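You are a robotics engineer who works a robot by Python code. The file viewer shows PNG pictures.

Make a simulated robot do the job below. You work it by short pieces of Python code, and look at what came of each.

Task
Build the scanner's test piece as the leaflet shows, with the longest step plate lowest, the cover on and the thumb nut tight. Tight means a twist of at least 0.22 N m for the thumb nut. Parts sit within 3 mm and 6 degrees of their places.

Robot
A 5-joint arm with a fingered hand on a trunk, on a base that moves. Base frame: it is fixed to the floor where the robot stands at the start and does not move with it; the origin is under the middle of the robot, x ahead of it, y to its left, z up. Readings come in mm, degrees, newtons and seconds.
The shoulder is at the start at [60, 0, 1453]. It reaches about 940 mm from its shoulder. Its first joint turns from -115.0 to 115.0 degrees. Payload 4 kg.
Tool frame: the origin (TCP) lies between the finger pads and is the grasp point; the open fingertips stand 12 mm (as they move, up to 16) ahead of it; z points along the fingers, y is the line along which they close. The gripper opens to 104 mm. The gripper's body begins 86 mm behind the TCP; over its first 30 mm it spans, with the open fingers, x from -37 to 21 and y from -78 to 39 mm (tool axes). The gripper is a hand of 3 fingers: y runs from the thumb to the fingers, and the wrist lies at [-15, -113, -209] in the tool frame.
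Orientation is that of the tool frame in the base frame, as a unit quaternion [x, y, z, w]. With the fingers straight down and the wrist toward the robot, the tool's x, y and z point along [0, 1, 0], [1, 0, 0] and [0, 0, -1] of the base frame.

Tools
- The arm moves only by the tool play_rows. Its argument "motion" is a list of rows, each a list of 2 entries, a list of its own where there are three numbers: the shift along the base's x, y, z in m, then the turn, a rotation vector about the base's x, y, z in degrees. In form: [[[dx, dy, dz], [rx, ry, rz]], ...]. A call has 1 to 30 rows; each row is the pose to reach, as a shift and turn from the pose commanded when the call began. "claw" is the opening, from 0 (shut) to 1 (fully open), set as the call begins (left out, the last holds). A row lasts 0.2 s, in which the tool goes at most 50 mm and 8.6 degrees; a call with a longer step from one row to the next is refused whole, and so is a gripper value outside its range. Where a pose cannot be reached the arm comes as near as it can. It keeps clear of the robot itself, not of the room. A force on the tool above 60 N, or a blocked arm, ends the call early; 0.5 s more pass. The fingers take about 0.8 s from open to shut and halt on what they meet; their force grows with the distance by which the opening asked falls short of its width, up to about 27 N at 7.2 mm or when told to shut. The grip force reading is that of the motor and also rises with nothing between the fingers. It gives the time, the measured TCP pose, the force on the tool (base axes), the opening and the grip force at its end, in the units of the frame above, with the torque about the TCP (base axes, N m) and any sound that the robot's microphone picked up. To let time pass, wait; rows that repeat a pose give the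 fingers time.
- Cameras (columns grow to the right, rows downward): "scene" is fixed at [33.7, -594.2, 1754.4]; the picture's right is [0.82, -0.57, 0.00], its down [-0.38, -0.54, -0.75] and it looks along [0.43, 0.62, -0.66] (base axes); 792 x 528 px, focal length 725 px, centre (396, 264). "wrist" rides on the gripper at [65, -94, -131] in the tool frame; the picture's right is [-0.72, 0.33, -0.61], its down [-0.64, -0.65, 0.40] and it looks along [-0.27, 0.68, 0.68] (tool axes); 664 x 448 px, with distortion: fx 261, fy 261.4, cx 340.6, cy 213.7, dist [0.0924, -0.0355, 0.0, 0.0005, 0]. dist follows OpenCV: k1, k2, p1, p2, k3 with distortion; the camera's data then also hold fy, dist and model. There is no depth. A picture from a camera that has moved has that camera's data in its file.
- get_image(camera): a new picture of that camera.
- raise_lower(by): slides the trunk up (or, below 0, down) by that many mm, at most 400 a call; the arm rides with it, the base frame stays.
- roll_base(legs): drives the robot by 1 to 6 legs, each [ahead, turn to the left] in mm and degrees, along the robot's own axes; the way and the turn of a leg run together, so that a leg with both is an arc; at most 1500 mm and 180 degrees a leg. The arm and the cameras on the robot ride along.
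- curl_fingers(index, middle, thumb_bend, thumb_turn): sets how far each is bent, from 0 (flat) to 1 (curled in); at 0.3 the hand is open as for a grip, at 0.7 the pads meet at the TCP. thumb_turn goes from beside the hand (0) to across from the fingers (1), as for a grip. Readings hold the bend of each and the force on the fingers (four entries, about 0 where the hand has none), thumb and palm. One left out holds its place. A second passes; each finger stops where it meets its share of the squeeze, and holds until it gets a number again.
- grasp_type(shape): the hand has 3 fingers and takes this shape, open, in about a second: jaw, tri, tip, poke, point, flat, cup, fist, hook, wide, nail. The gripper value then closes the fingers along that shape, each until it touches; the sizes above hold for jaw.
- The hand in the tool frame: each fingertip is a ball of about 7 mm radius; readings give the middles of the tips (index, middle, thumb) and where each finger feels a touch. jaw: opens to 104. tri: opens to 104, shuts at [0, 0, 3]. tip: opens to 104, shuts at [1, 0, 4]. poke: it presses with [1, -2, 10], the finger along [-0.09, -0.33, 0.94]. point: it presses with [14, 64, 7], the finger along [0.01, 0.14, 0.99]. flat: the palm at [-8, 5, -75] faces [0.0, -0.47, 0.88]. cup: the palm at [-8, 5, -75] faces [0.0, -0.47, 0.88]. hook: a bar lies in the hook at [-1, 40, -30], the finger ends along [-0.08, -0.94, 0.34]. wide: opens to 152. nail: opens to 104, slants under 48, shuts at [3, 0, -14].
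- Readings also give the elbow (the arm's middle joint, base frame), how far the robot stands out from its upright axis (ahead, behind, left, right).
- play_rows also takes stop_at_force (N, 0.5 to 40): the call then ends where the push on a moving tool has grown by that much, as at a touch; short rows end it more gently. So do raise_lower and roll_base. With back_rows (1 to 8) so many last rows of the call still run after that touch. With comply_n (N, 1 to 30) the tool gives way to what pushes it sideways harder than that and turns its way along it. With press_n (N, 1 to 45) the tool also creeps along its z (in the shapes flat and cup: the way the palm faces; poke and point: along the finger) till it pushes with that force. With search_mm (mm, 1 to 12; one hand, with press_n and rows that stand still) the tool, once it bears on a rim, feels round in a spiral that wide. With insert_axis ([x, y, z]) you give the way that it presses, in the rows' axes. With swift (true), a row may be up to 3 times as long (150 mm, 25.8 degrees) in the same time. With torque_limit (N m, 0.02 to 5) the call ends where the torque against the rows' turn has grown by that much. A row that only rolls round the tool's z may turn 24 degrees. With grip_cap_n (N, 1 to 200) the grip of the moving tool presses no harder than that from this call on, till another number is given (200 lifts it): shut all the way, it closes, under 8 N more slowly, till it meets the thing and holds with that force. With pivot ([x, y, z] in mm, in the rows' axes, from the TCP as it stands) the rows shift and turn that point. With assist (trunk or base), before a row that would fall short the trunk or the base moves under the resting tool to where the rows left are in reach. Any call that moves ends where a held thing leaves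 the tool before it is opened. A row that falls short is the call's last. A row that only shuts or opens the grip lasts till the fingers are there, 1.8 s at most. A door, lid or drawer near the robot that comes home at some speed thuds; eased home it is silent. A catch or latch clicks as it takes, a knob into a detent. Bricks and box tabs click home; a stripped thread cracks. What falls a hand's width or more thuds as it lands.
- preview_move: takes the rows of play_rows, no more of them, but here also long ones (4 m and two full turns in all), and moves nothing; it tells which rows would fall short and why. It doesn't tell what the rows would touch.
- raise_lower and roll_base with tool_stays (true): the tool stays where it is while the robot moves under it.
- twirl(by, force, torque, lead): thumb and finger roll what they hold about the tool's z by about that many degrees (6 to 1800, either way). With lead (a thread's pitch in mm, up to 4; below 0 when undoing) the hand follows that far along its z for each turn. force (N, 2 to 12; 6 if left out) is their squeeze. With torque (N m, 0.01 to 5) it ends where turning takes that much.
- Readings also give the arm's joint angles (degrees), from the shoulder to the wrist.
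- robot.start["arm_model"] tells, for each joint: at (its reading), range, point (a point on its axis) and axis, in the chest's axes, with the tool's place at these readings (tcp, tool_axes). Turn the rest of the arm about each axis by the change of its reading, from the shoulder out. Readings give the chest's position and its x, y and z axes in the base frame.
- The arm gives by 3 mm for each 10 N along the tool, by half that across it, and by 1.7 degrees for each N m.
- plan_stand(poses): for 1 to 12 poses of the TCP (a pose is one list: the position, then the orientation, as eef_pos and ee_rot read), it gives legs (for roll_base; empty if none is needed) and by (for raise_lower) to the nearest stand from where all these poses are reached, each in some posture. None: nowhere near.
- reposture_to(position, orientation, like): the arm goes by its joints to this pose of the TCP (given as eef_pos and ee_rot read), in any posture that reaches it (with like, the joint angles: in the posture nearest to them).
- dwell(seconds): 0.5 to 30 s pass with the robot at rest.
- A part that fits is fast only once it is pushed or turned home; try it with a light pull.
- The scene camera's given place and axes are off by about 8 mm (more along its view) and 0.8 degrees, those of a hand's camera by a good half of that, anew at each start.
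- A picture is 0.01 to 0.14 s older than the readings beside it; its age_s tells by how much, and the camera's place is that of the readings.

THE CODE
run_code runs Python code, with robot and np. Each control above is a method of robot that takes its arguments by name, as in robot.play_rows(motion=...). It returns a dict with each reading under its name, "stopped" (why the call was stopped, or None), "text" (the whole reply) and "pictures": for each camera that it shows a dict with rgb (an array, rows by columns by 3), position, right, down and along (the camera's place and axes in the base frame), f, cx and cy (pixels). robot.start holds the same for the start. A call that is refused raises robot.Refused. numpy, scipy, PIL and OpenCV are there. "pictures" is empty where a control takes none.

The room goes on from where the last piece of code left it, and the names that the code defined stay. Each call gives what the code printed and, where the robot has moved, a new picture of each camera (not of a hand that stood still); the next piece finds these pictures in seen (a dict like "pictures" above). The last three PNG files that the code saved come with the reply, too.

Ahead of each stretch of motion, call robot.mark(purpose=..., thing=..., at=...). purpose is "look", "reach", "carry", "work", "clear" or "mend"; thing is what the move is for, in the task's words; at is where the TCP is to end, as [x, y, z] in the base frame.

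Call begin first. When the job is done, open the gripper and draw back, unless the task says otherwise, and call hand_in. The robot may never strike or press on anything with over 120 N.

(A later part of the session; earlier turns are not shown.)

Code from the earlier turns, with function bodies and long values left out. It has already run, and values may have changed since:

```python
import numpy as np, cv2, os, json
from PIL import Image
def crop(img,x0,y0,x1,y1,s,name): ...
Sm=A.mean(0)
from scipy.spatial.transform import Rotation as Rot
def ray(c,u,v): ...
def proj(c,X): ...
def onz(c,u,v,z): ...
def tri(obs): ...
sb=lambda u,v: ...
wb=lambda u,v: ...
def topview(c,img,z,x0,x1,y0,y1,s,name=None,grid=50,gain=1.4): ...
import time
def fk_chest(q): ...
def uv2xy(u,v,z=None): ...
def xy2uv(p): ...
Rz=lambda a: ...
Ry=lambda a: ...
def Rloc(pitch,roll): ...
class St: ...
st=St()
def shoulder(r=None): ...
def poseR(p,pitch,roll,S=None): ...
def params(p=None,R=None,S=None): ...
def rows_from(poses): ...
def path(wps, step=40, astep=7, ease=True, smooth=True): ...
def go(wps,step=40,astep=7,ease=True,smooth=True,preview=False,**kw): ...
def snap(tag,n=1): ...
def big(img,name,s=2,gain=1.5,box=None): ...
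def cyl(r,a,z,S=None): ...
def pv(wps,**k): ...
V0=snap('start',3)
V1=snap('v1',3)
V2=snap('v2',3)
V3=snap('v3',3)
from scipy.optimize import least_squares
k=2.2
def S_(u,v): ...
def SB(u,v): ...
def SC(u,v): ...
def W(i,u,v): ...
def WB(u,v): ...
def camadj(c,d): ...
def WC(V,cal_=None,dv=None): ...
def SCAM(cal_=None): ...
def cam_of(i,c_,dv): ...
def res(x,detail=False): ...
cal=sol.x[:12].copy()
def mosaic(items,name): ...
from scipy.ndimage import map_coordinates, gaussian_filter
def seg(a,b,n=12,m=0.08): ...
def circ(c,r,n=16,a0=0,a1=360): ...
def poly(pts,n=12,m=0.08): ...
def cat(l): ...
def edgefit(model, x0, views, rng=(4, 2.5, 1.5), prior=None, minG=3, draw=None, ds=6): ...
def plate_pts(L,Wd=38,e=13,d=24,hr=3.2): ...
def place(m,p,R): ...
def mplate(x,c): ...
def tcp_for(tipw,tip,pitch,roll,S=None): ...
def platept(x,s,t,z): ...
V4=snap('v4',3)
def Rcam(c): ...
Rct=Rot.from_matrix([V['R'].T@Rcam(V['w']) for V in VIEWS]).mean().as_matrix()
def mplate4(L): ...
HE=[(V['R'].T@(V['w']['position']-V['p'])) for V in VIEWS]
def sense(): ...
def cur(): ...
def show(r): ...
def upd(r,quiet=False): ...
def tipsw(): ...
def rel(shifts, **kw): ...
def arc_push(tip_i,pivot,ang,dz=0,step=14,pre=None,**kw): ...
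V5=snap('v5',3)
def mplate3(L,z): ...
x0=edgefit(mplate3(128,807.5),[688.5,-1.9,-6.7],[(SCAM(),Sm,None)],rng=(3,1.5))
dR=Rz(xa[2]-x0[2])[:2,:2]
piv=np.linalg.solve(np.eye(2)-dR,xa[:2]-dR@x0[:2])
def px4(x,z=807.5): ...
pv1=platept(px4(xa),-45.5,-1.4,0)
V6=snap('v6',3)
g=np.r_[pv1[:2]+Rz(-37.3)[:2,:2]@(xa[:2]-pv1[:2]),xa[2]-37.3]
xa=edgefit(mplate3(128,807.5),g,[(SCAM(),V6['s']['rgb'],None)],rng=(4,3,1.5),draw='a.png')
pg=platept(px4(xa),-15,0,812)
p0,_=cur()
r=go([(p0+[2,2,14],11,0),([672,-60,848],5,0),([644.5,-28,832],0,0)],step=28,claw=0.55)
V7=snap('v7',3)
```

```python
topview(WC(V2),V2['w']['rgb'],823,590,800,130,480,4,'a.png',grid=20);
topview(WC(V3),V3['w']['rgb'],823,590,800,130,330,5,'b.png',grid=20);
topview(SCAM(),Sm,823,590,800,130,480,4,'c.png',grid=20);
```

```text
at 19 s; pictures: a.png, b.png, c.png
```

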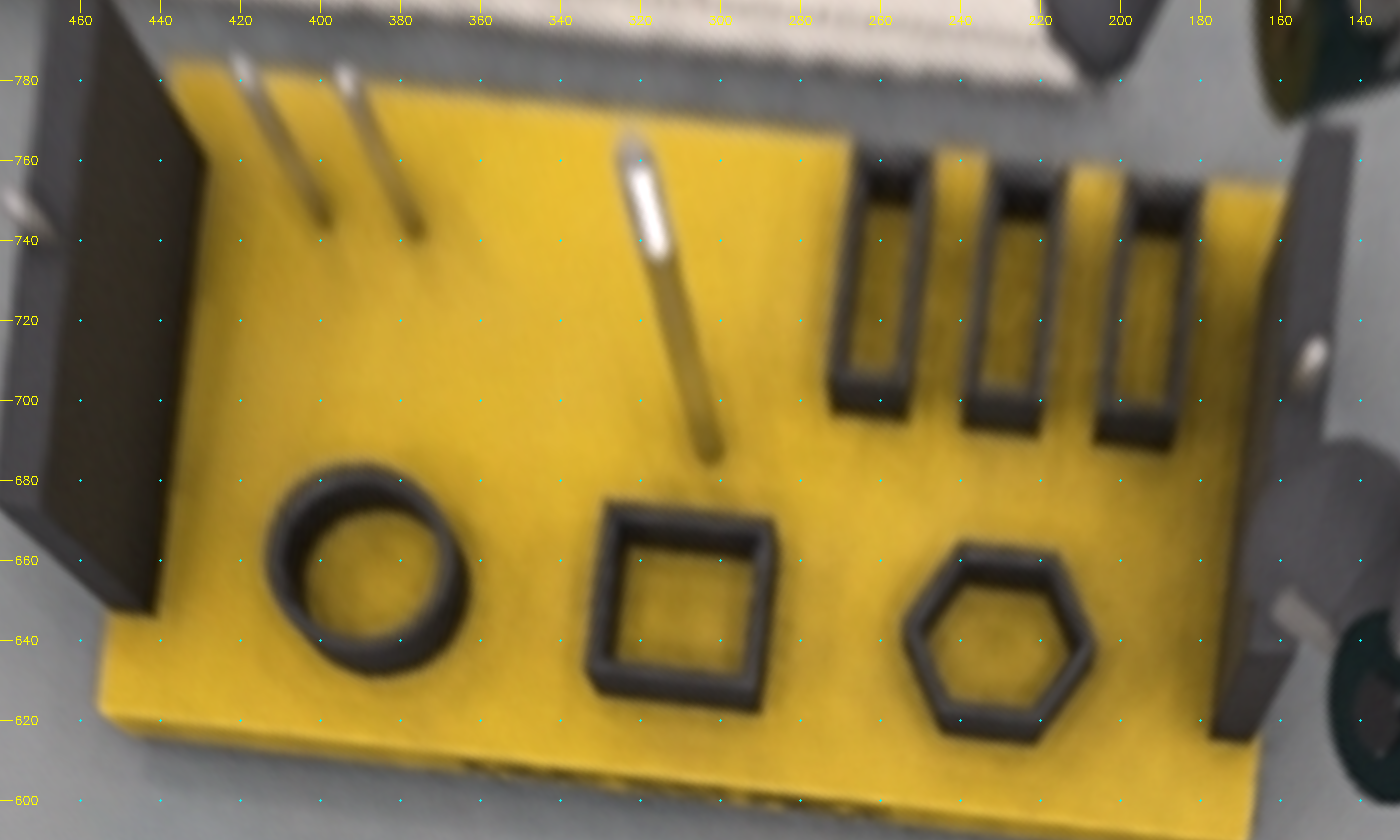

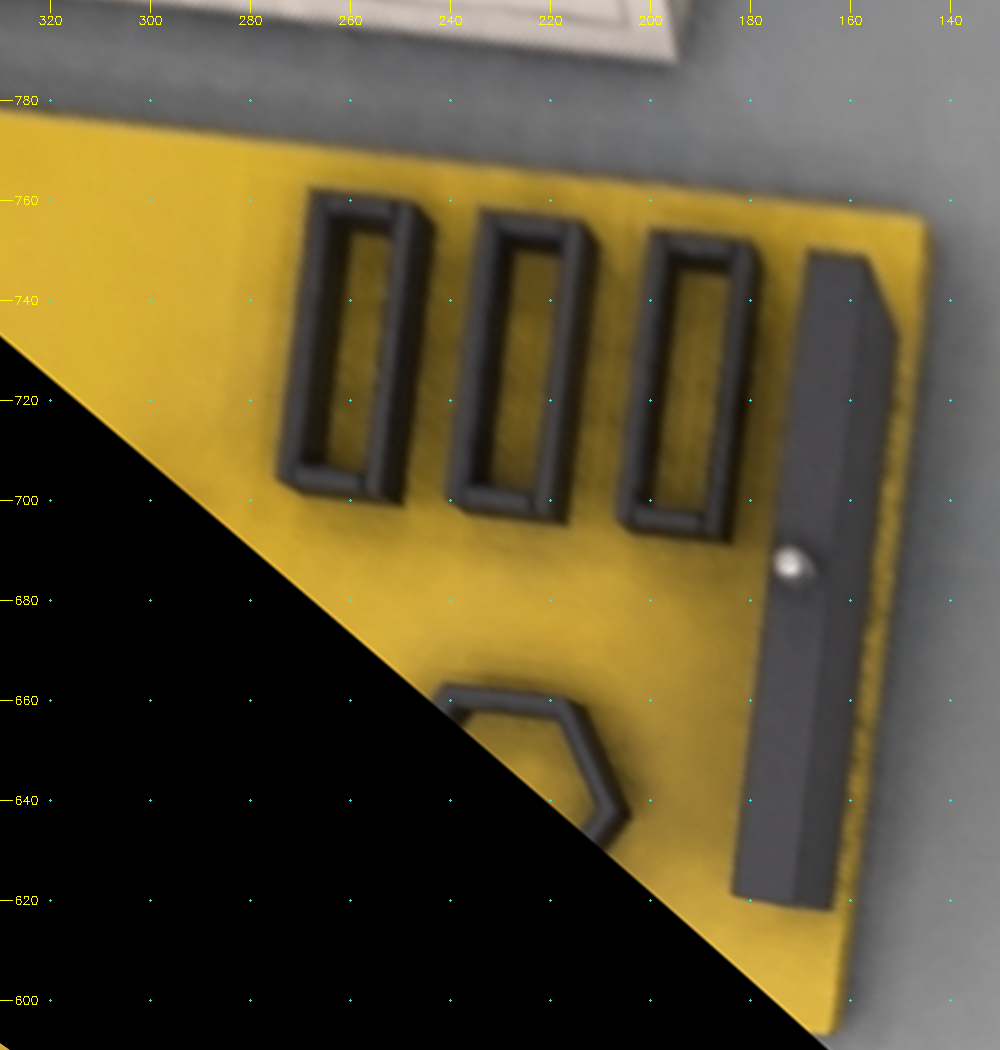

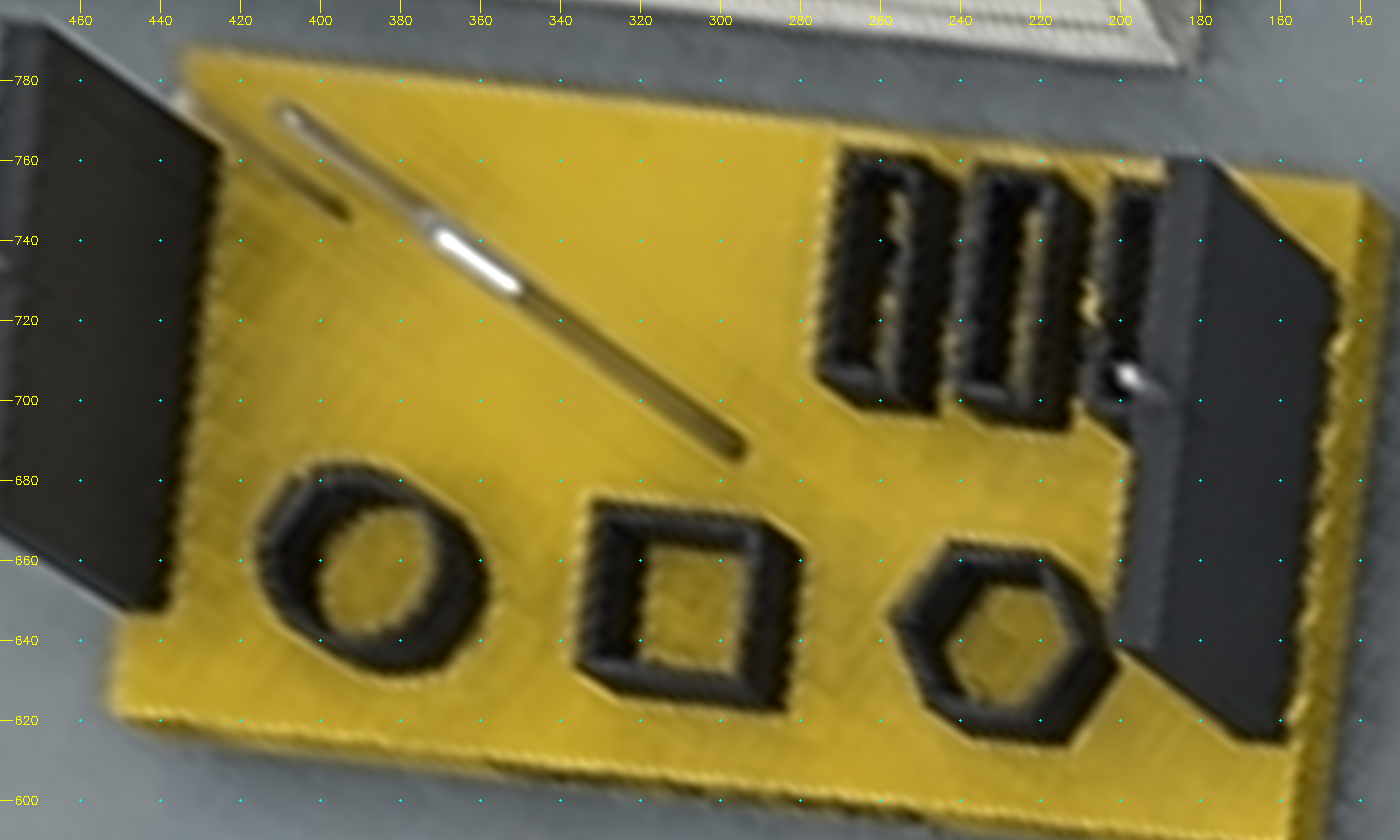

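```python
def prism(pts2,z0,z1,cpos,mode='sil',dens=4,inner=False):
    # pts2 CCW; cpos in the same frame. returns P,T,valid
    pts2=np.array(pts2,float); n=len(pts2); L=[];Vd=[]
    N=[];F=[]
    for i in range(n):
        a,b=pts2[i],pts2[(i+1)%n]; d=b-a; nn=np.array([d[1],-d[0]]); F.append(nn@(cpos[:2]-a)>0)
    for i in range(n):
        a,b=pts2[i],pts2[(i+1)%n]; m=dens[i] if hasattr(dens,'__len__') else dens; mg=0.15 if m>1 else 0.5
        if inner:  # floor seen inside a socket
            L.append(seg(np.r_[a,z0],np.r_[b,z0],m,0.3 if m>1 else .5));Vd+=[F[i]==False]*m
            L.append(seg(np.r_[a,z1],np.r_[b,z1],m,0.3 if m>1 else .5));Vd+=[F[i]==True]*m
            continue
        L.append(seg(np.r_[a,z1],np.r_[b,z1],m,mg));Vd+=[(not F[i]) or mode in('vis','top')]*m
        L.append(seg(np.r_[a,z0],np.r_[b,z0],m,mg));Vd+=[F[i] and mode!='top']*m
        if n<=8:
            L.append(seg(np.r_[a,z0],np.r_[a,z1],3,.25));Vd+=[((F[i]!=F[i-1]) or (mode=='vis' and F[i] and F[i-1])) and mode!='top']*3
    Pn,Tn=cat(L); return Pn,Tn,np.array(Vd)
def rect(a,b,ca=0,cb=0): return [[ca-a,cb-b],[ca+a,cb-b],[ca+a,cb+b],[ca-a,cb+b]]
def ngon(n,r,ca=0,cb=0,a0=0): t=np.radians(a0+np.arange(n)*360/n); return np.stack([ca+r*np.cos(t),cb+r*np.sin(t)],1)
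def rod(ca,cb,r,z0,z1,cpos,n=6):
    d=cpos[:2]-[ca,cb]; d=np.array([-d[1],d[0]])/np.linalg.norm(d)
    Pn,Tn=cat([seg(np.r_[[ca,cb]+s*r*d,z0],np.r_[[ca,cb]+s*r*d,z1],n,.12) for s in(1,-1)]); return Pn,Tn,np.ones(2*n,bool)
def cat3(l): return np.vstack([x[0] for x in l]),np.vstack([x[1] for x in l]),np.concatenate([x[2] for x in l])
def local(p,R,c): return R.T@(np.array(c['position'])-p)
def world(m,p,R): return m[0]@R.T+p,m[1]@R.T,m[2]
BN='x y z yaw ha hb th wb wt wa wh sa sh rb rr sq hb2 hx la lb ld l1 l2 pa pb pd pr rodr'.split()
B_=dict(zip(BN,[694,304,814,-6.5,85,150,12,141,5,58,40,-43,9,81.5,24,21.5,-81,21.5,43,-38,-34.5,29,10.5,48.5,106,-24,2.5,3]))
def mbase(x,c):
    b=dict(zip(BN,x)); p=x[:3];R=Rz(x[3]);cp=local(p,R,c)
    l=[prism(rect(b['ha'],b['hb']),-b['th'],0,cp,'sil',[10,16,10,16])]
    for s in(1,-1): l.append(prism(rect(b['wa'],b['wt'],0,s*b['wb']),0,b['wh'],cp,'sil',[10,1,10,1]))
    l.append(prism(ngon(24,b['rr'],b['sa'],b['rb']),0,b['sh'],cp,'sil',1))
    l.append(prism(rect(b['sq'],b['sq'],b['sa'],0),0,b['sh'],cp,'sil',5))
    l.append(prism(ngon(6,b['hx']/np.cos(np.pi/6),b['sa'],b['hb2'],30),0,b['sh'],cp,'sil',3))
    for i in range(3): l.append(prism(rect(b['l1'],b['l2'],b['la'],b['lb']+i*b['ld']),0,b['sh'],cp,'sil',[6,3,6,3]))
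    l+=[rod(b['pa'],b['pb'],b['pr'],0,30,cp),rod(b['pa'],b['pb']+b['pd'],b['pr'],0,30,cp),rod(0,0,b['rodr'],0,55,cp)]
    return world(cat3(l),p,R)
def mcube(x,c):
    p=x[:3];R=Rz(x[3]); return world(prism(rect(x[4],x[4]),0,x[5],local(p,R,c),'sil',6),p,R)
def mpl(L):
    def f(x,c):
        R=Rz(x[3]) if len(x)==4 else Rz(x[3])@Rot.from_rotvec(np.radians([x[4],x[5],0])).as_matrix()
        m=plate_pts(L,PW[0],PW[1],PW[2],PW[3]); return m[0]@R.T+x[:3],m[1]@R.T,np.ones(len(m[0]),bool)
    return f
PW=[40,13,24,3.15]
HM=np.zeros((448,664),np.uint8)
cv2.fillPoly(HM,[np.int32([[335,222],[350,192],[380,168],[430,140],[664,175],[664,448],[620,448],[540,375],[485,295],[410,340],[370,348],[350,352],[297,333],[297,305],[355,290],[372,258],[352,245]])],1); HM=HM>0
HMN=np.zeros((448,664),np.uint8)
cv2.fillPoly(HMN,[np.int32([[352,225],[375,188],[430,140],[664,175],[664,448],[620,448],[540,375],[485,295],[410,358],[345,375],[303,345],[316,285],[350,283],[355,305],[375,300],[378,270],[366,250],[372,235]])],1); HMN=HMN>0
def corr(m,c,g,R_,mask=None,minG=4):
    Pn,Tn,vd=m; q=proj(c,Pn); t=proj(c,Pn+0.1*Tn)-q; t/=np.linalg.norm(t,axis=1)[:,None]+1e-12; n=np.stack([-t[:,1],t[:,0]],1)
    s=np.arange(-R_-.5,R_+.51,0.1); Q=q[:,None]+s[None,:,None]*n[:,None]
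    I=np.stack([map_coordinates(g[ch],[Q[...,1]-.5,Q[...,0]-.5],order=3,mode='nearest',prefilter=False) for ch in range(3)],-1)
    D=np.linalg.norm(I[:,10:]-I[:,:-10],axis=2)/1.732; s2=s[5:-5]; j=D.argmax(1); gm=D.max(1); H,Wd=g[0].shape
    X=Pn-c['position']; zz=X@c['along']
    ok=vd&(gm>minG)&(j>0)&(j<len(s2)-1)&(q[:,0]>3)&(q[:,1]>3)&(q[:,0]<Wd-3)&(q[:,1]<H-3)&(zz>0.5*np.linalg.norm(X,axis=1))
    if mask is not None: ok&=~mask[np.clip(q[:,1],0,H-1).astype(int),np.clip(q[:,0],0,Wd-1).astype(int)]
    return q+s2[j][:,None]*n,n,ok
from scipy.ndimage import spline_filter
_GC={}
def prep(img):
    k_=id(img)
    if k_ not in _GC: _GC[k_]=(img,[spline_filter(gaussian_filter(img[...,ch].astype(float),0.6),3,mode='nearest') for ch in range(3)])
    return _GC[k_][1]
def joint(blocks,obs,free,rng=(3,1.5),priors={},sig=0.3,verbose=True,draw=None):
    # blocks: name->array ('cal' too); obs: (model,block,V,'w'|'s',mask); free: names or (name,indices)
    blocks={k_:np.array(v,float) for k_,v in blocks.items()}; blocks.setdefault('cal',cal.copy())
    fr=[(f,np.arange(len(blocks[f]))) if isinstance(f,str) else (f[0],np.array(f[1])) for f in free]
    def unpack(x):
        b={k_:v.copy() for k_,v in blocks.items()};i=0
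        for n_,ix in fr: b[n_][ix]=x[i:i+len(ix)];i+=len(ix)
        return b
    x=np.concatenate([blocks[n_][ix] for n_,ix in fr])
    def camo(o,b): return SCAM(b['cal']) if o[3]=='s' else WC(o[2],b['cal'],b.get('dv_'+o[2]['tag']))
    def mod(o,b,c): return o[0](b[o[1]],c) if isinstance(o[1],str) else o[0](*[b[n_] for n_ in o[1]],c)
    for R_ in rng:
        b=unpack(x); data=[]
        for o in obs:
            c=camo(o,b); data.append(corr(mod(o,b,c),c,prep(o[2][o[3]]['rgb']),R_*(0.7 if o[3]=='s' and R_>2 else 1),o[4]))
        cache={}
        def f(x):
            b=unpack(x);out=[]
            for i,(o,(tq,n,ok)) in enumerate(zip(obs,data)):
                c=camo(o,b); key=(i,)+tuple(b[n_].tobytes() for n_ in ([o[1]] if isinstance(o[1],str) else o[1]))
                if key not in cache: cache[key]=mod(o,b,c)[0][ok]
                out.append(((proj(c,cache[key])-tq[ok])*n[ok]).sum(1)/sig)
            f.parts=list(out)
            e=np.concatenate(out); e=np.sign(e)*np.sqrt(np.log1p(e*e))
            return np.concatenate([e]+[(b[k_]-np.array(m))/np.array(s) for k_,(m,s) in priors.items()])
        so=least_squares(f,x,max_nfev=25); x=so.x
    f(x); b=unpack(x); sd=np.sqrt(np.diag(np.linalg.pinv(so.jac.T@so.jac))); i=0
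    if verbose:
        for n_,ix in fr: print(n_,b[n_],'sd',sd[i:i+len(ix)]); i+=len(ix)
        print([(o[2]['tag']+o[3],len(e),round(float(np.median(abs(e))*sig),2) if len(e) else None) for o,e in zip(obs,f.parts)])
    if draw:
        ims=[]
        for i in draw[1]:
            o=obs[i];c=camo(o,b);m=mod(o,b,c);q=proj(c,m[0]);img=o[2][o[3]]['rgb'];ok=data[i][2]
            qq=q[m[2]&(q[:,0]>0)&(q[:,1]>0)&(q[:,0]<img.shape[1])&(q[:,1]<img.shape[0])]
            if len(qq)==0: continue
            x0_,y0_=np.maximum(qq.min(0)-12,0).astype(int);x1_,y1_=(qq.max(0)+12).astype(int)
            a=img[y0_:y1_,x0_:x1_]; s=min(12,(1000 if len(draw[1])==1 else 1600/len(draw[1]))/max(a.shape[:2]))
            a=np.clip(cv2.resize(a.astype(np.float32),None,fx=s,fy=s,interpolation=cv2.INTER_CUBIC)*1.5,0,255).astype(np.uint8)
            for p_,o_,v_ in zip(q,ok,m[2]):
                if v_ and np.all(abs(p_)<2000): cv2.circle(a,tuple(((p_-[x0_,y0_])*s-.5).round().astype(int)),2,(0,255,0) if o_ else (255,0,0),-1)
            ims.append(a)
        H=max(i.shape[0] for i in ims); Image.fromarray(np.hstack([np.pad(i,((0,H-i.shape[0]),(0,6),(0,0))) for i in ims])).save(draw[0])
    return b
t0=time.time()
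xb0=np.array(list(B_.values()),float)
obsB=[(mbase,'base',V2,'w',HMN),(mbase,'base',V0,'s',None),(mbase,'base',V3,'w',HMN),(mbase,'base',V4,'w',HM),(mbase,'base',V7,'w',HM),(mbase,'base',V1,'w',HMN)]
b=joint({'base':xb0},obsB,['base'],rng=(3,2),priors={'base':(xb0,3)},draw=('a.png',[0,2]))
print(dict(zip(BN,b['base'].round(1)))); print(time.time()-t0)
BASE=b['base']
cube0=tri([(SCAM(),562,274),(WC(V3),632/k,414/k),(WC(V4),718/k,313/k)]); print(cube0)
b=joint({'cube':[cube0[0][0],cube0[0][1],801,-30,16,32]},[(mcube,'cube',V,'w',HM) for V in (V3,V4,V5,V7)]+[(mcube,'cube',V0,'s',None)],['cube'],rng=(5,3,1.5),draw=('b.png',[0,1,2,4]))
CUBE=b['cube']
```

```text
base [694.07 304.35 815.17  -6.63  83.66 149.46  13.9  141.57   5.71  59.34  39.04 -44.9   11.27  79.8   23.35  21.32 -79.73  21.4   41.7  -40.1  -33.82  29.2
  10.42  47.95 105.83 -24.     3.04   3.87] sd [0.07 0.06 0.11 0.02 0.07 0.13 0.2  0.06 0.07 0.09 0.21 0.08 0.16 0.13 0.09 0.07 0.1  0.06 0.08 0.09 0.05 0.05 0.04 0.44 0.37 0.23 0.1  0.11]
[('v2w', 260, 0.14), ('starts', 253, 0.11), ('v3w', 139, 0.1), ('v4w', 4, 1.4), ('v7w', 11, 0.14), ('v1w', 77, 0.57)]
{'x': np.float64(694.1), 'y': np.float64(304.3), 'z': np.float64(815.2), 'yaw': np.float64(-6.6), 'ha': np.float64(83.7), 'hb': np.float64(149.5), 'th': np.float64(13.9), 'wb': np.float64(141.6), 'wt': np.float64(5.7), 'wa': np.float64(59.3), 'wh': np.float64(39.0), 'sa': np.float64(-44.9), 'sh': np.float64(11.3), 'rb': np.float64(79.8), 'rr': np.float64(23.3), 'sq': np.float64(21.3), 'hb2': np.float64(-79.7), 'hx': np.float64(21.4), 'la': np.float64(41.7), 'lb': np.float64(-40.1), 'ld': np.float64(-33.8), 'l1': np.float64(29.2), 'l2': np.float64(10.4), 'pa': np.float64(48.0), 'pb': np.float64(105.8), 'pd': np.float64(-24.0), 'pr': np.float64(3.0), 'rodr': np.float64(3.9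)}
70.28880047798157
(array([897.86,  77.13, 834.67]), [0.2008582589900085, 1.3358146791429963, 1.3695634474758693])
cube [900.22  76.46 802.2  -29.22  16.78  29.01] sd [0.23 0.08 0.18 0.52 0.07 0.18]
[('v3w', 29, 0.41), ('v4w', 28, 0.27), ('v5w', 22, 0.72), ('v7w', 26, 0.22), ('starts', 29, 0.16)]
at 19 s; pictures: a.png, b.png
```

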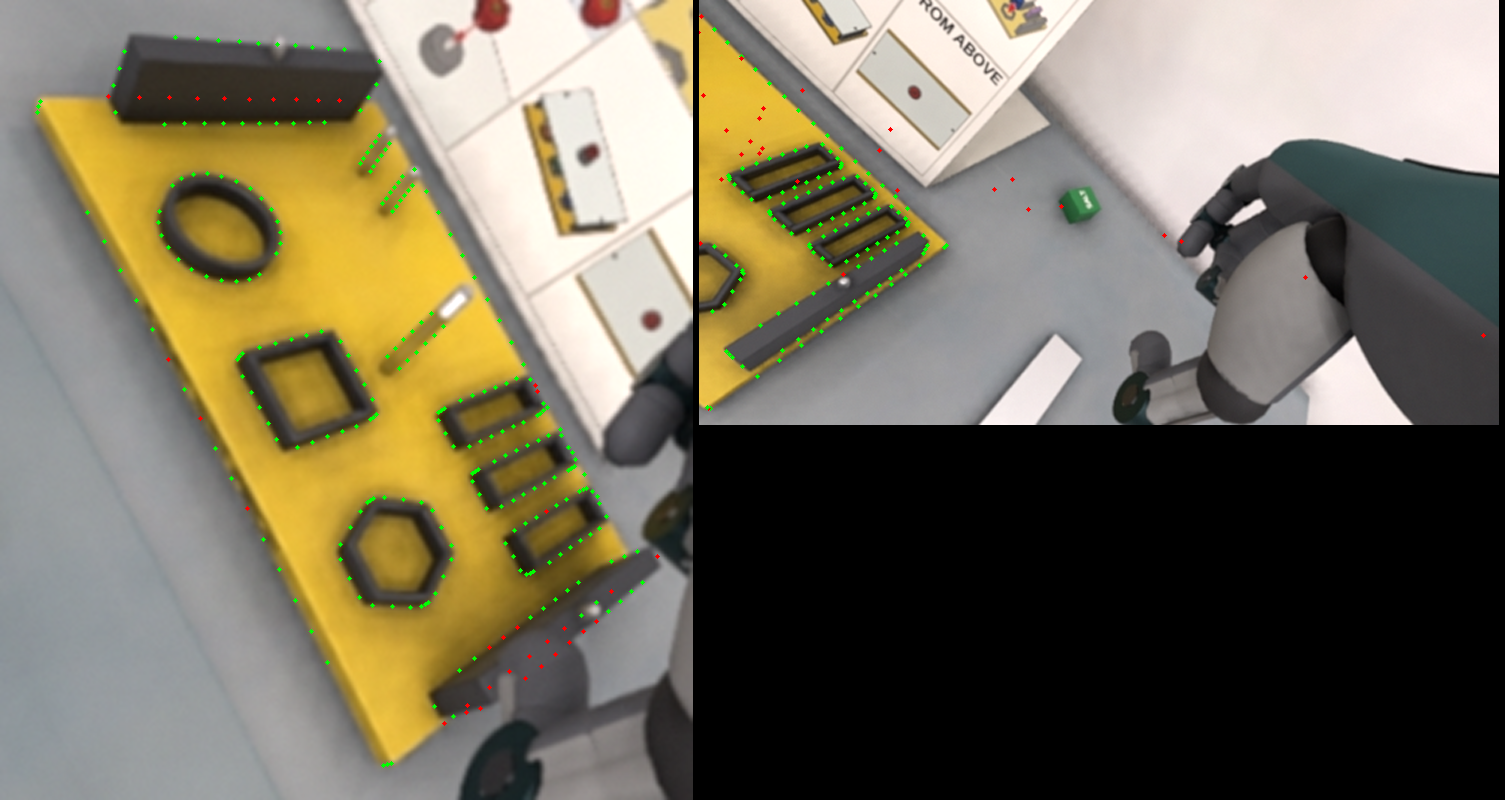

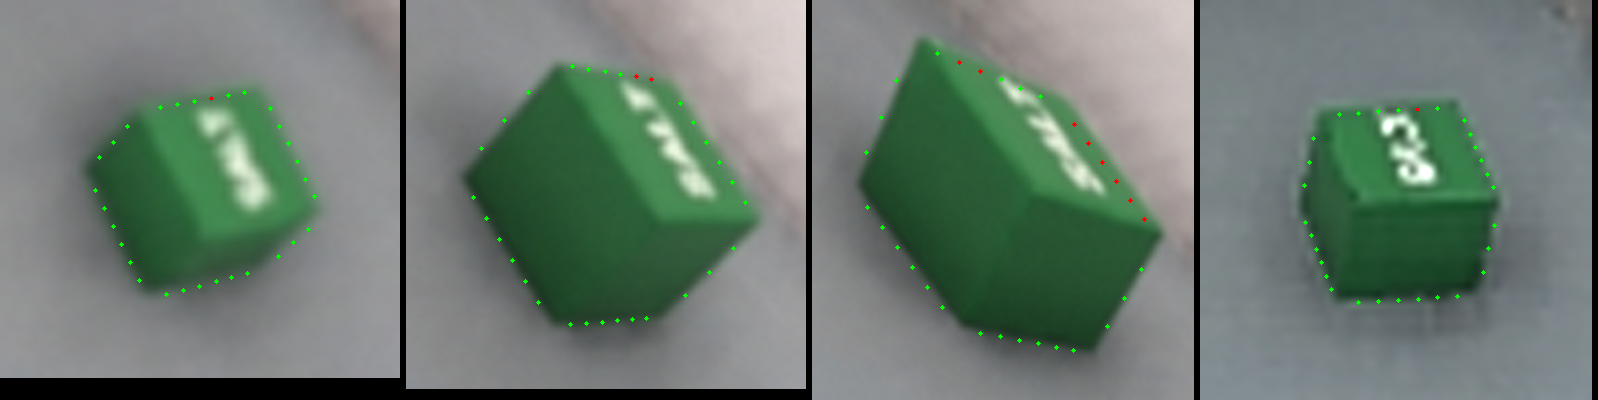

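```python
t0=time.time()
def mplw(x,w,c):
    m=plate_pts(w[0],w[1],w[2],w[3],w[4]); R=Rz(x[2]); return m[0]@R.T+np.r_[x[:2],w[5]],m[1]@R.T,np.ones(len(m[0]),bool)
obsC=obsB[:3]+obsB[4:]+[(mplw,('A','w'),V,'w',HMN) for V in (V2,V3)]+[(mplw,('A','w'),V4,'w',HM),(mplw,('A','w'),V0,'s',None),
 (mplw,('B','w'),V5,'w',HM),(mplw,('B','w'),V5,'s',None),(mplw,('C','w'),V6,'w',HM),(mplw,('C','w'),V7,'w',HM),(mplw,('C','w'),V6,'s',None),(mplw,('C','w'),V7,'s',None)]+[(mcube,'cube',V,'w',HM) for V in (V3,V4,V5,V7)]
CALP=(np.zeros(12),np.array([3,3,3,.3,.3,.3,5,5,8,.5,.5,.5]))
b=joint({'base':BASE,'cube':CUBE,'A':x0,'B':[670.2,-34.4,-56.2],'C':xa,'w':[128,40,13,24,3.2,807.5]},obsC,['cal',('base',[0,1,2,3,6]),'cube','A','B','C','w'],rng=(3.5,2,1.2),priors={'cal':CALP},draw=('a.png',[11,12]))
print(time.time()-t0)
```

```text
cal [-0.89 -1.77 -5.55 -0.34 -0.33 -0.04  4.18 -5.22 -9.82  0.51 -0.3  -0.57] sd [0.41 0.34 0.28 0.03 0.03 0.03 1.39 1.82 0.96 0.07 0.06 0.06]
base [690.37 308.1  820.47  -6.25  83.66 149.46  12.85 141.57   5.71  59.34  39.04 -44.9   11.27  79.8   23.35  21.32 -79.73  21.4   41.7  -40.1  -33.82  29.2
  10.42  47.95 105.83 -24.     3.04   3.87] sd [0.4  0.45 0.34 0.05 0.13]
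cube [899.14  82.   805.96 -29.39  16.76  30.35] sd [0.39 0.57 0.4  0.54 0.07 0.15]
A [686.93   1.41  -6.37] sd [0.2  0.43 0.09]
B [668.3  -32.05 -55.86] sd [0.2  0.42 0.06]
C [640.8  -40.78 -92.84] sd [0.17 0.41 0.05]
w [127.68  39.96  13.04  23.83   3.27 813.4 ] sd [0.1  0.05 0.07 0.09 0.03 0.44]
[('v2w', 264, 0.1), ('starts', 252, 0.11), ('v3w', 138, 0.1), ('v7w', 12, 0.12), ('v1w', 60, 0.63), ('v2w', 64, 0.08), ('v3w', 76, 0.08), ('v4w', 2, 0.02), ('starts', 76, 0.12), ('v5w', 25, 0.12), ('v5s', 76, 0.11), ('v6w', 63, 0.15), ('v7w', 53, 0.09), ('v6s', 50, 0.21), ('v7s', 63, 0.13), ('v3w', 28, 0.18), ('v4w', 27, 0.66), ('v5w', 29, 0.32), ('v7w', 29, 0.32)]
36.61335015296936
at 19 s; pictures: a.png
```

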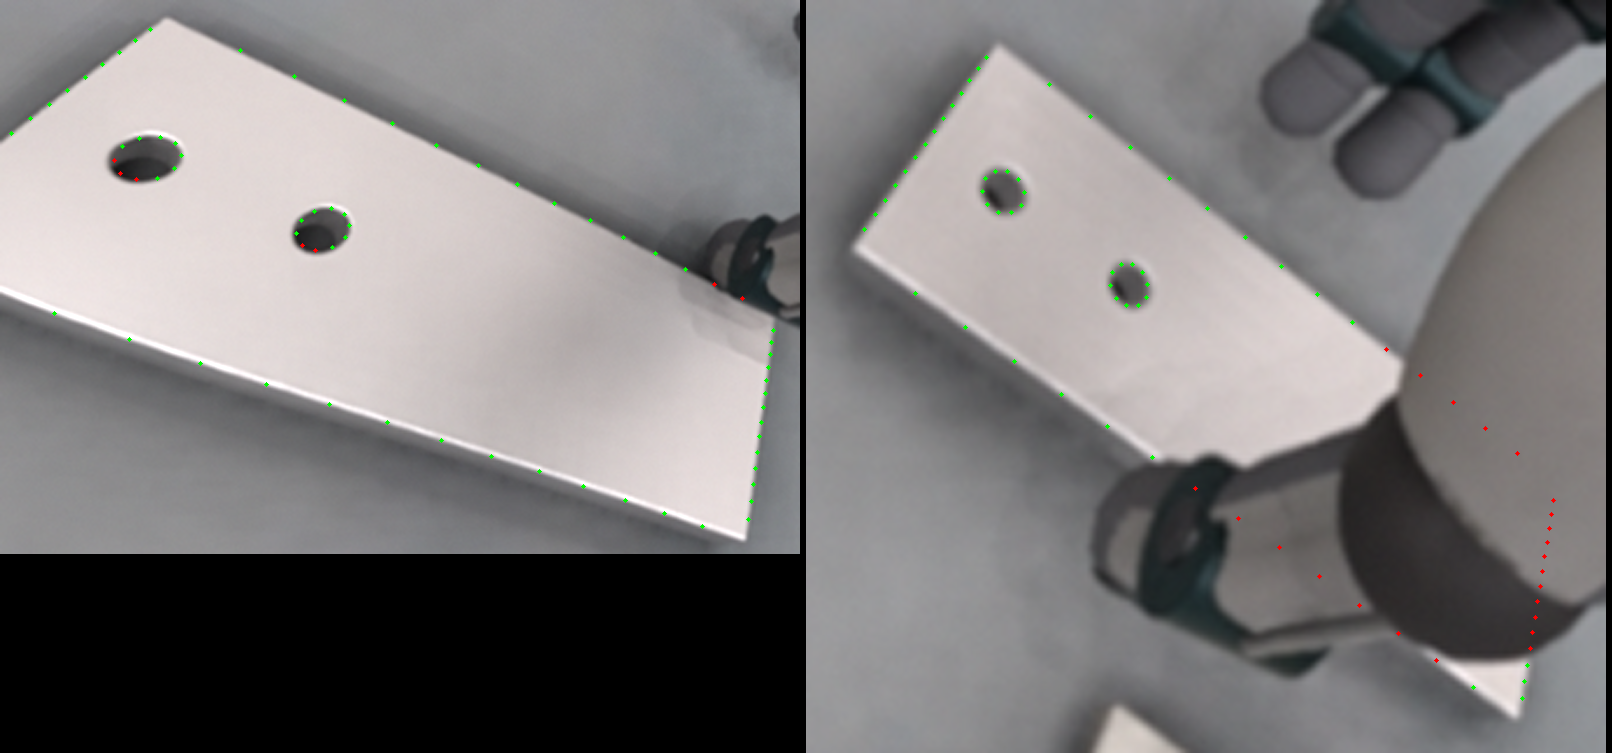

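```python
CT=np.mean(HE,0); print(CT,np.std(HE,0),len(HE))
def toolpose(V):
    Rt=Rcam(V['w'])@Rct.T; return np.array(V['w']['position'])-Rt@CT,Rt
def mtip(V,i,a0,a1,ri):
    p,R=toolpose(V); tp=np.array((V['r'] or robot.start)['fingertips'][i]); X=p+R@tp
    def f(x,c):
        d=X-c['position'];D=np.linalg.norm(d);d/=D; e1=np.array(c['right'])-d*(d@c['right']);e1/=np.linalg.norm(e1);e2=np.cross(d,e1)
        t=np.radians(np.linspace(a0,a1,10)); r_=x[ri]
        return X+r_*(np.cos(t)[:,None]*e1+np.sin(t)[:,None]*e2),-np.sin(t)[:,None]*e1+np.cos(t)[:,None]*e2,np.ones(10,bool)
    return f
obsT=[(mtip(V,0,60,215,0),'tr',V,'w',None) for V in (V4,V7)]+[(mtip(V,1,50,200,0),'tr',V,'w',None) for V in (V4,V7)]+[(mtip(V3,0,50,200,0),'tr',V3,'w',None),(mtip(V3,2,220,360,1),'tr',V3,'w',None),(mtip(V0,0,70,210,0),'tr',V0,'w',None)]
bt=joint({'tr':[7,8]},obsT,[('cal',[0,1,2]),'tr'],rng=(3,1.5),priors={'cal':(cal,np.full(12,3.))},draw=('a.png',[1,3,4,5]))
t0=time.time()
blocks={k_:v for k_,v in b.items() if k_!='cal'}; blocks['tr']=bt['tr']; blocks['cal']=b['cal']
vs=[V2,V3,V4,V5,V6,V7]
pri={'cal':CALP,'w':([128,40,13,24,3.2,807.5],[2,2,2,2,2,0.7])}
for V in vs: blocks['dv_'+V['tag']]=np.zeros(6); pri['dv_'+V['tag']]=(np.zeros(6),[.3,.3,.3,.04,.04,.04])
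obsC2=[o for o in obsC if o[2] is not V1]
b2=joint(blocks,obsC2+obsT,['cal',('base',[0,1,2,3,6]),'cube','A','B','C','w','tr']+['dv_'+V['tag'] for V in vs],rng=(3,1.5),priors=pri)
print(time.time()-t0)
```

```text
[  66.09  -93.44 -131.34] [0.83 0.67 0.64] 10
cal [-1.74  0.86  2.29 -0.57 -0.21  0.28  3.    1.37 -3.3   0.61 -0.06 -0.34] sd [0.11 0.16 0.81]
tr [6.97 7.87] sd [0.12 0.17]
[('v4w', 10, 0.43), ('v7w', 10, 0.65), ('v4w', 8, 0.86), ('v7w', 10, 0.25), ('v3w', 9, 0.64), ('v3w', 10, 0.13), ('startw', 10, 0.28)]
cal [-2.14  1.26 -1.26 -0.54 -0.16  0.17  2.56 -3.76 -7.96  0.38 -0.1  -0.36] sd [0.18 0.21 0.52 0.04 0.05 0.05 1.55 1.75 1.13 0.07 0.07 0.06]
base [692.69 304.82 815.18  -6.55  83.66 149.46  11.46 141.57   5.71  59.34  39.04 -44.9   11.27  79.8   23.35  21.32 -79.73  21.4   41.7  -40.1  -33.82  29.2
  10.42  47.95 105.83 -24.     3.04   3.87] sd [0.54 0.2  0.38 0.06 0.1 ]
cube [899.73  78.06 801.67 -28.9   16.77  30.46] sd [0.59 0.28 0.43 0.41 0.05 0.12]
A [687.7   -1.97  -6.66] sd [0.42 0.22 0.09]
B [669.05 -34.94 -56.18] sd [0.41 0.25 0.08]
C [641.87 -43.53 -93.16] sd [0.38 0.23 0.07]
w [128.05  39.96  13.14  23.94   3.31 808.33] sd [0.12 0.06 0.06 0.08 0.03 0.38]
tr [7.01 6.96] sd [0.11 0.2 ]
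dv_v2 [0.06 0.08 0.5  0.01 0.   0.  ] sd [0.21 0.23 0.2  0.03 0.03 0.03]
dv_v3 [ 0.2  -0.13  0.22  0.01  0.04 -0.05] sd [0.16 0.16 0.19 0.03 0.03 0.03]
dv_v4 [-0.24 -0.34 -0.59  0.03 -0.02  0.  ] sd [0.16 0.18 0.23 0.03 0.03 0.03]
dv_v5 [-0.14  0.45 -0.37 -0.   -0.03 -0.03] sd [0.17 0.19 0.2  0.03 0.04 0.03]
dv_v6 [ 0.06  0.03 -0.06 -0.    0.01  0.01] sd [0.16 0.16 0.18 0.04 0.04 0.04]
dv_v7 [ 0.13 -0.91  0.27  0.01  0.01  0.07] sd [0.15 0.15 0.18 0.03 0.03 0.03]
[('v2w', 257, 0.1), ('starts', 251, 0.1), ('v3w', 138, 0.11), ('v7w', 20, 0.06), ('v2w', 64, 0.1), ('v3w', 76, 0.05), ('v4w', 14, 0.1), ('starts', 76, 0.09), ('v5w', 25, 0.05), ('v5s', 76, 0.1), ('v6w', 66, 0.11), ('v7w', 53, 0.12), ('v6s', 49, 0.11), ('v7s', 61, 0.11), ('v3w', 29, 0.1), ('v4w', 28, 0.09), ('v5w', 29, 0.07), ('v7w', 29, 0.14), ('v4w', 10, 0.24), ('v7w', 10, 0.21), ('v4w', 9, 0.77), ('v7w', 10, 0.25), ('v3w', 9, 0.19), ('v3w', 10, 0.48), ('startw', 10, 0.19)]
32.022908449172974
at 19 s; pictures: a.png
```

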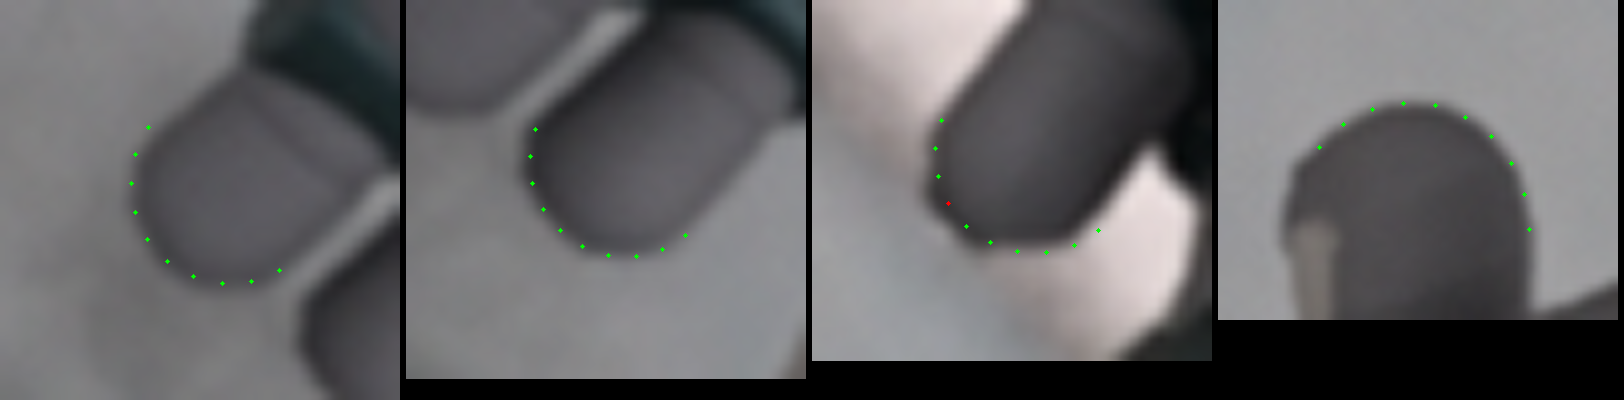

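```python
cal=b2['cal'].copy(); BASE=b2['base']; CUBE=b2['cube']; PW=[40,13.1,24,3.3]; TZ=801.7
def sense():
    c=robot.get_image(camera='wrist')['pictures']['wrist']; Rt=Rcam(c)@Rct.T; Re=Rot.from_quat(st.r['ee_rot']).as_matrix()
    st.R=Rot.from_matrix([Rt,Re]).mean(weights=[2,1]).as_matrix(); st.pc=np.array(c['position'])-Rt@CT
    st.p=0.6*st.pc+0.4*np.array(st.r['eef_pos']); st.c=c
    HE.append(Rt.T@(np.array(c['position'])-np.array(st.r['eef_pos'])))
sense(); print(cur()[0])
r=rel([[0,-0.3,-z] for z in (6,11,14,15.3,16.6,17.9,19.2,20.5,21.8)],stop_at_force=2.5); print(r['finger forces'],r['fingertips'])
r=upd(robot.play_rows(motion=[[[0,0,0],[0,0,0]]]*3,claw=0,grip_cap_n=15)); print(r['finger forces'],r['fingertips'])
V8=snap('v8',3); big(V8['w']['rgb'],'a.png',5,box=(230,170,430,370))
```

```text
[643.61 -27.75 830.56]
t 21.6 pos [643.35 -27.85 812.76] uv [642.37  45.16] pitch/roll/az [-0.2   0.27 -4.33] yawY -4.5 F [0.0, -0.1, -0.8] T [0.02, -0.05, -0.02] w 55.8 g 0.0 stop stopped in row 9: the force on the tool changed by as much as was asked; the commanded pose now lies on the row's line, as far along as the tool got
   ['touch: [[10.2, 37.7, 11.9], -, -]', "stopped in row 9: the force on the tool changed by as much as was asked; the commanded pose now lies on the row's line, as far along as the tool got"]
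[0.4, 0.2, 0.0, 0.0, 0.1, 0.0] [[6.2, 35.0, 4.1], [-11.4, 35.4, 3.4], [0.2, -35.7, 2.7]]
t 23.4 pos [644.12 -27.37 813.06] uv [643.08  45.72] pitch/roll/az [-0.39  0.29 -4.24] yawY -4.5 F [-0.2, -0.4, 2.1] T [-0.01, 0.06, 0.01] w 33.9 g 15.2 stop None
   ['mean force: [0.36, -0.18, 1.47]', 'touch: [[6.2, 17.7, 3.3], [-11.5, 19.3, 3.3], [0.3, -20.7, 5.1]]']
[8.7, 4.5, 0.0, 0.1, 13.6, 0.0] [[6.3, 22.7, 3.8], [-10.9, 23.8, 4.5], [-0.1, -26.2, 3.4]]
at 23 s; pictures: scene, wrist, a.png
```

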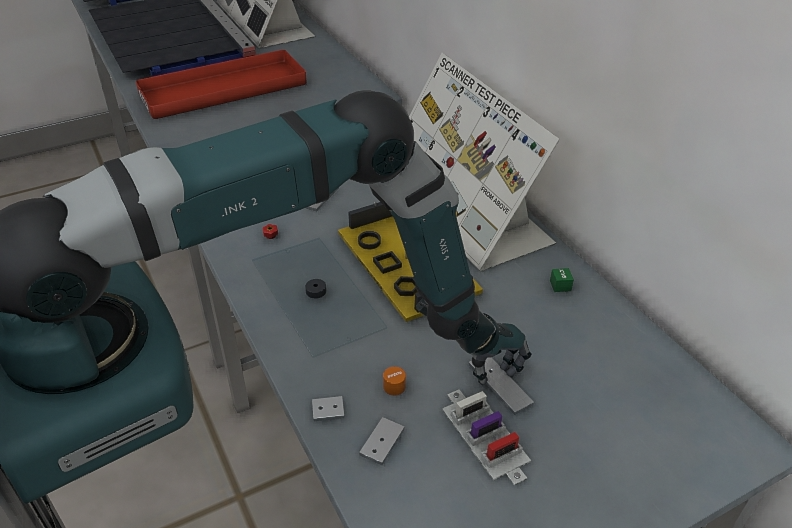

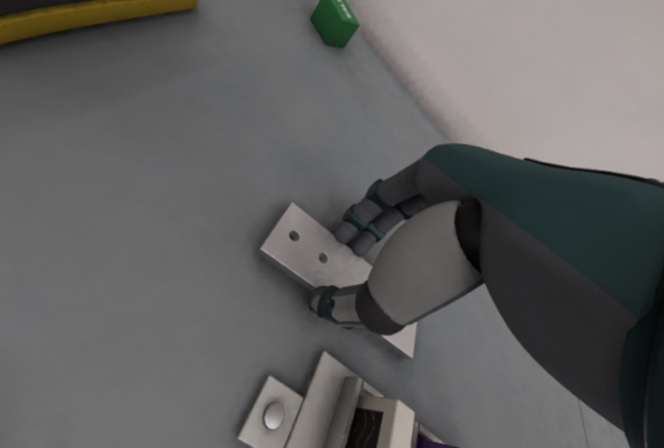

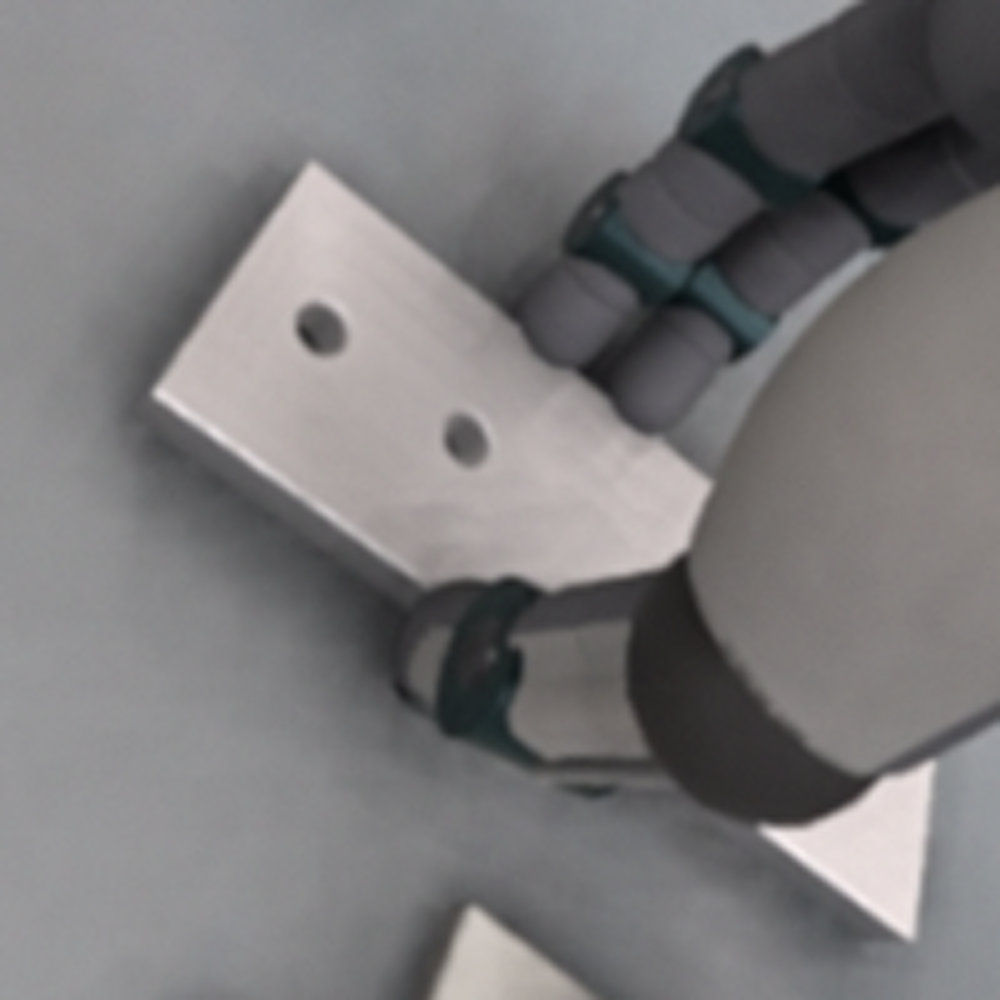

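```python
robot.mark(purpose='carry',thing='longest step plate',at=[748,370,826])
r=rel([[0,0,z] for z in (4,12,24,42,65,88,104,110)]); print(r['finger forces'],r['fingertips'])
V9=snap('v9',3); big(V9['w']['rgb'],'a.png',5,box=(230,170,430,370))
def mpl6(L):
    def f(x,c):
        R=Rot.from_rotvec(np.radians([x[4],x[5],0])).as_matrix()@Rz(x[3]); m=plate_pts(L,*PW)
        return m[0]@R.T+x[:3],m[1]@R.T,np.ones(len(m[0]),bool)
    return f
def R6(x): return Rot.from_rotvec(np.radians([x[4],x[5],0])).as_matrix()@Rz(x[3])
def inhand(x,V):
    p,R=toolpose(V); Rp=R.T@R6(x); return R.T@(x[:3]-p),Rp
def hand_desc(x,V):
    t,Rp=inhand(x,V); print('in hand: centre',t,'long axis',Rp[:,0],'yaw %.2f'%np.degrees(np.arctan2(Rp[1,0],-Rp[0,0])),'normal',Rp[:,2])
g8=np.array([641.9,-43.5,808.3,-93.2,0,0])
b=joint({'p':g8},[(mpl6(128),'p',V8,'w',HM)],['p'],rng=(4,2,1.2),priors={'p':(g8,[3,3,3,3,2,2])}); hand_desc(b['p'],V8); x8=b['p']
g9=x8+np.r_[toolpose(V9)[0]-toolpose(V8)[0],0,0,0]
b=joint({'p':g9},[(mpl6(128),'p',V9,'w',HM)],['p'],rng=(4,2,1.2),priors={'p':(g9,[3,3,3,3,3,3])},draw=('b.png',[0])); hand_desc(b['p'],V9); x9=b['p']
PLS={}
for n,L,g in [(2,102,[667,600,808.3,-150,0,0]),(3,76,[411,-23,808.3,27,0,0]),(4,50,[374,78,808.3,-27,0,0])]:
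    g=np.array(g,float)
    for it in range(2):
        bb=joint({'p':g,'w':[L,40,13.1,24,3.2,808.3]},[((lambda x,w,c:mplw(x[[0,1,3]],w,c)),('p','w'),V0,'s',None)],[('p',[0,1,3]),('w',[0,2])],rng=(7,4,1.5),verbose=it==1,draw=('c.png',[0])); g=bb['p']
    PLS[n]=g; print(n,xy2uv(g),g[3]+6.5)
```

```text
t 25.4 pos [643.12 -29.42 922.79] uv [642.32  43.57] pitch/roll/az [-0.22  0.15 -4.48] yawY -4.5 F [0.1, 0.0, -0.7] T [0.02, 0.0, 0.0] w 25.4 g 14.9 stop None
   ['touch: [[5.7, 13.5, 3.6], [-10.8, 15.3, 5.5], [-4.5, -25.3, 10.6]]']
[8.6, 4.3, 0.1, 0.0, 15.1, 0.1] [[5.9, 18.1, 3.6], [-10.8, 19.6, 3.6], [-0.3, -22.9, 3.2]]
p [639.85 -43.51 809.16 -93.22  -0.31  -0.72] sd [0.21 0.12 0.29 0.16 0.27 0.37]
[('v8w', 51, 0.08)]
in hand: centre [-16.3   -2.78   4.18] long axis [-1.    0.02 -0.01] yaw 1.26 normal [ 0.01 -0.02 -1.  ]
p [637.9  -45.29 920.36 -93.01  -0.18   0.97] sd [1.14 0.32 1.59 0.45 1.02 2.09]
[('v9w', 18, 0.06)]
in hand: centre [-16.06  -3.5    1.91] long axis [-1.    0.03 -0.01] yaw 1.54 normal [ 0.01  0.01 -1.  ]
p [ 663.38  603.15  808.3  -150.3     0.      0.  ] sd [0.22 0.18 0.33]
w [101.59  40.    12.66  24.     3.2  808.3 ] sd [0.47 0.53]
[('starts', 69, 0.1)]
2 [590.83 674.37] -143.80357806769013
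p [408.88 -26.42 808.3   27.7    0.     0.  ] sd [0.11 0.09 0.24]
w [ 76.08  40.    13.17  24.     3.2  808.3 ] sd [0.23 0.25]
[('starts', 76, 0.09)]
3 [409.24  20.04] 34.19793946539609
p [370.69  75.99 808.3  -26.65   0.     0.  ] sd [0.11 0.11 0.38]
w [ 50.09  40.    12.98  24.     3.2  808.3 ] sd [0.21 0.23]
[('starts', 76, 0.1)]
4 [359.71 117.47] -20.15075370391254
at 25 s; pictures: scene, wrist, a.png, b.png, c.png
```

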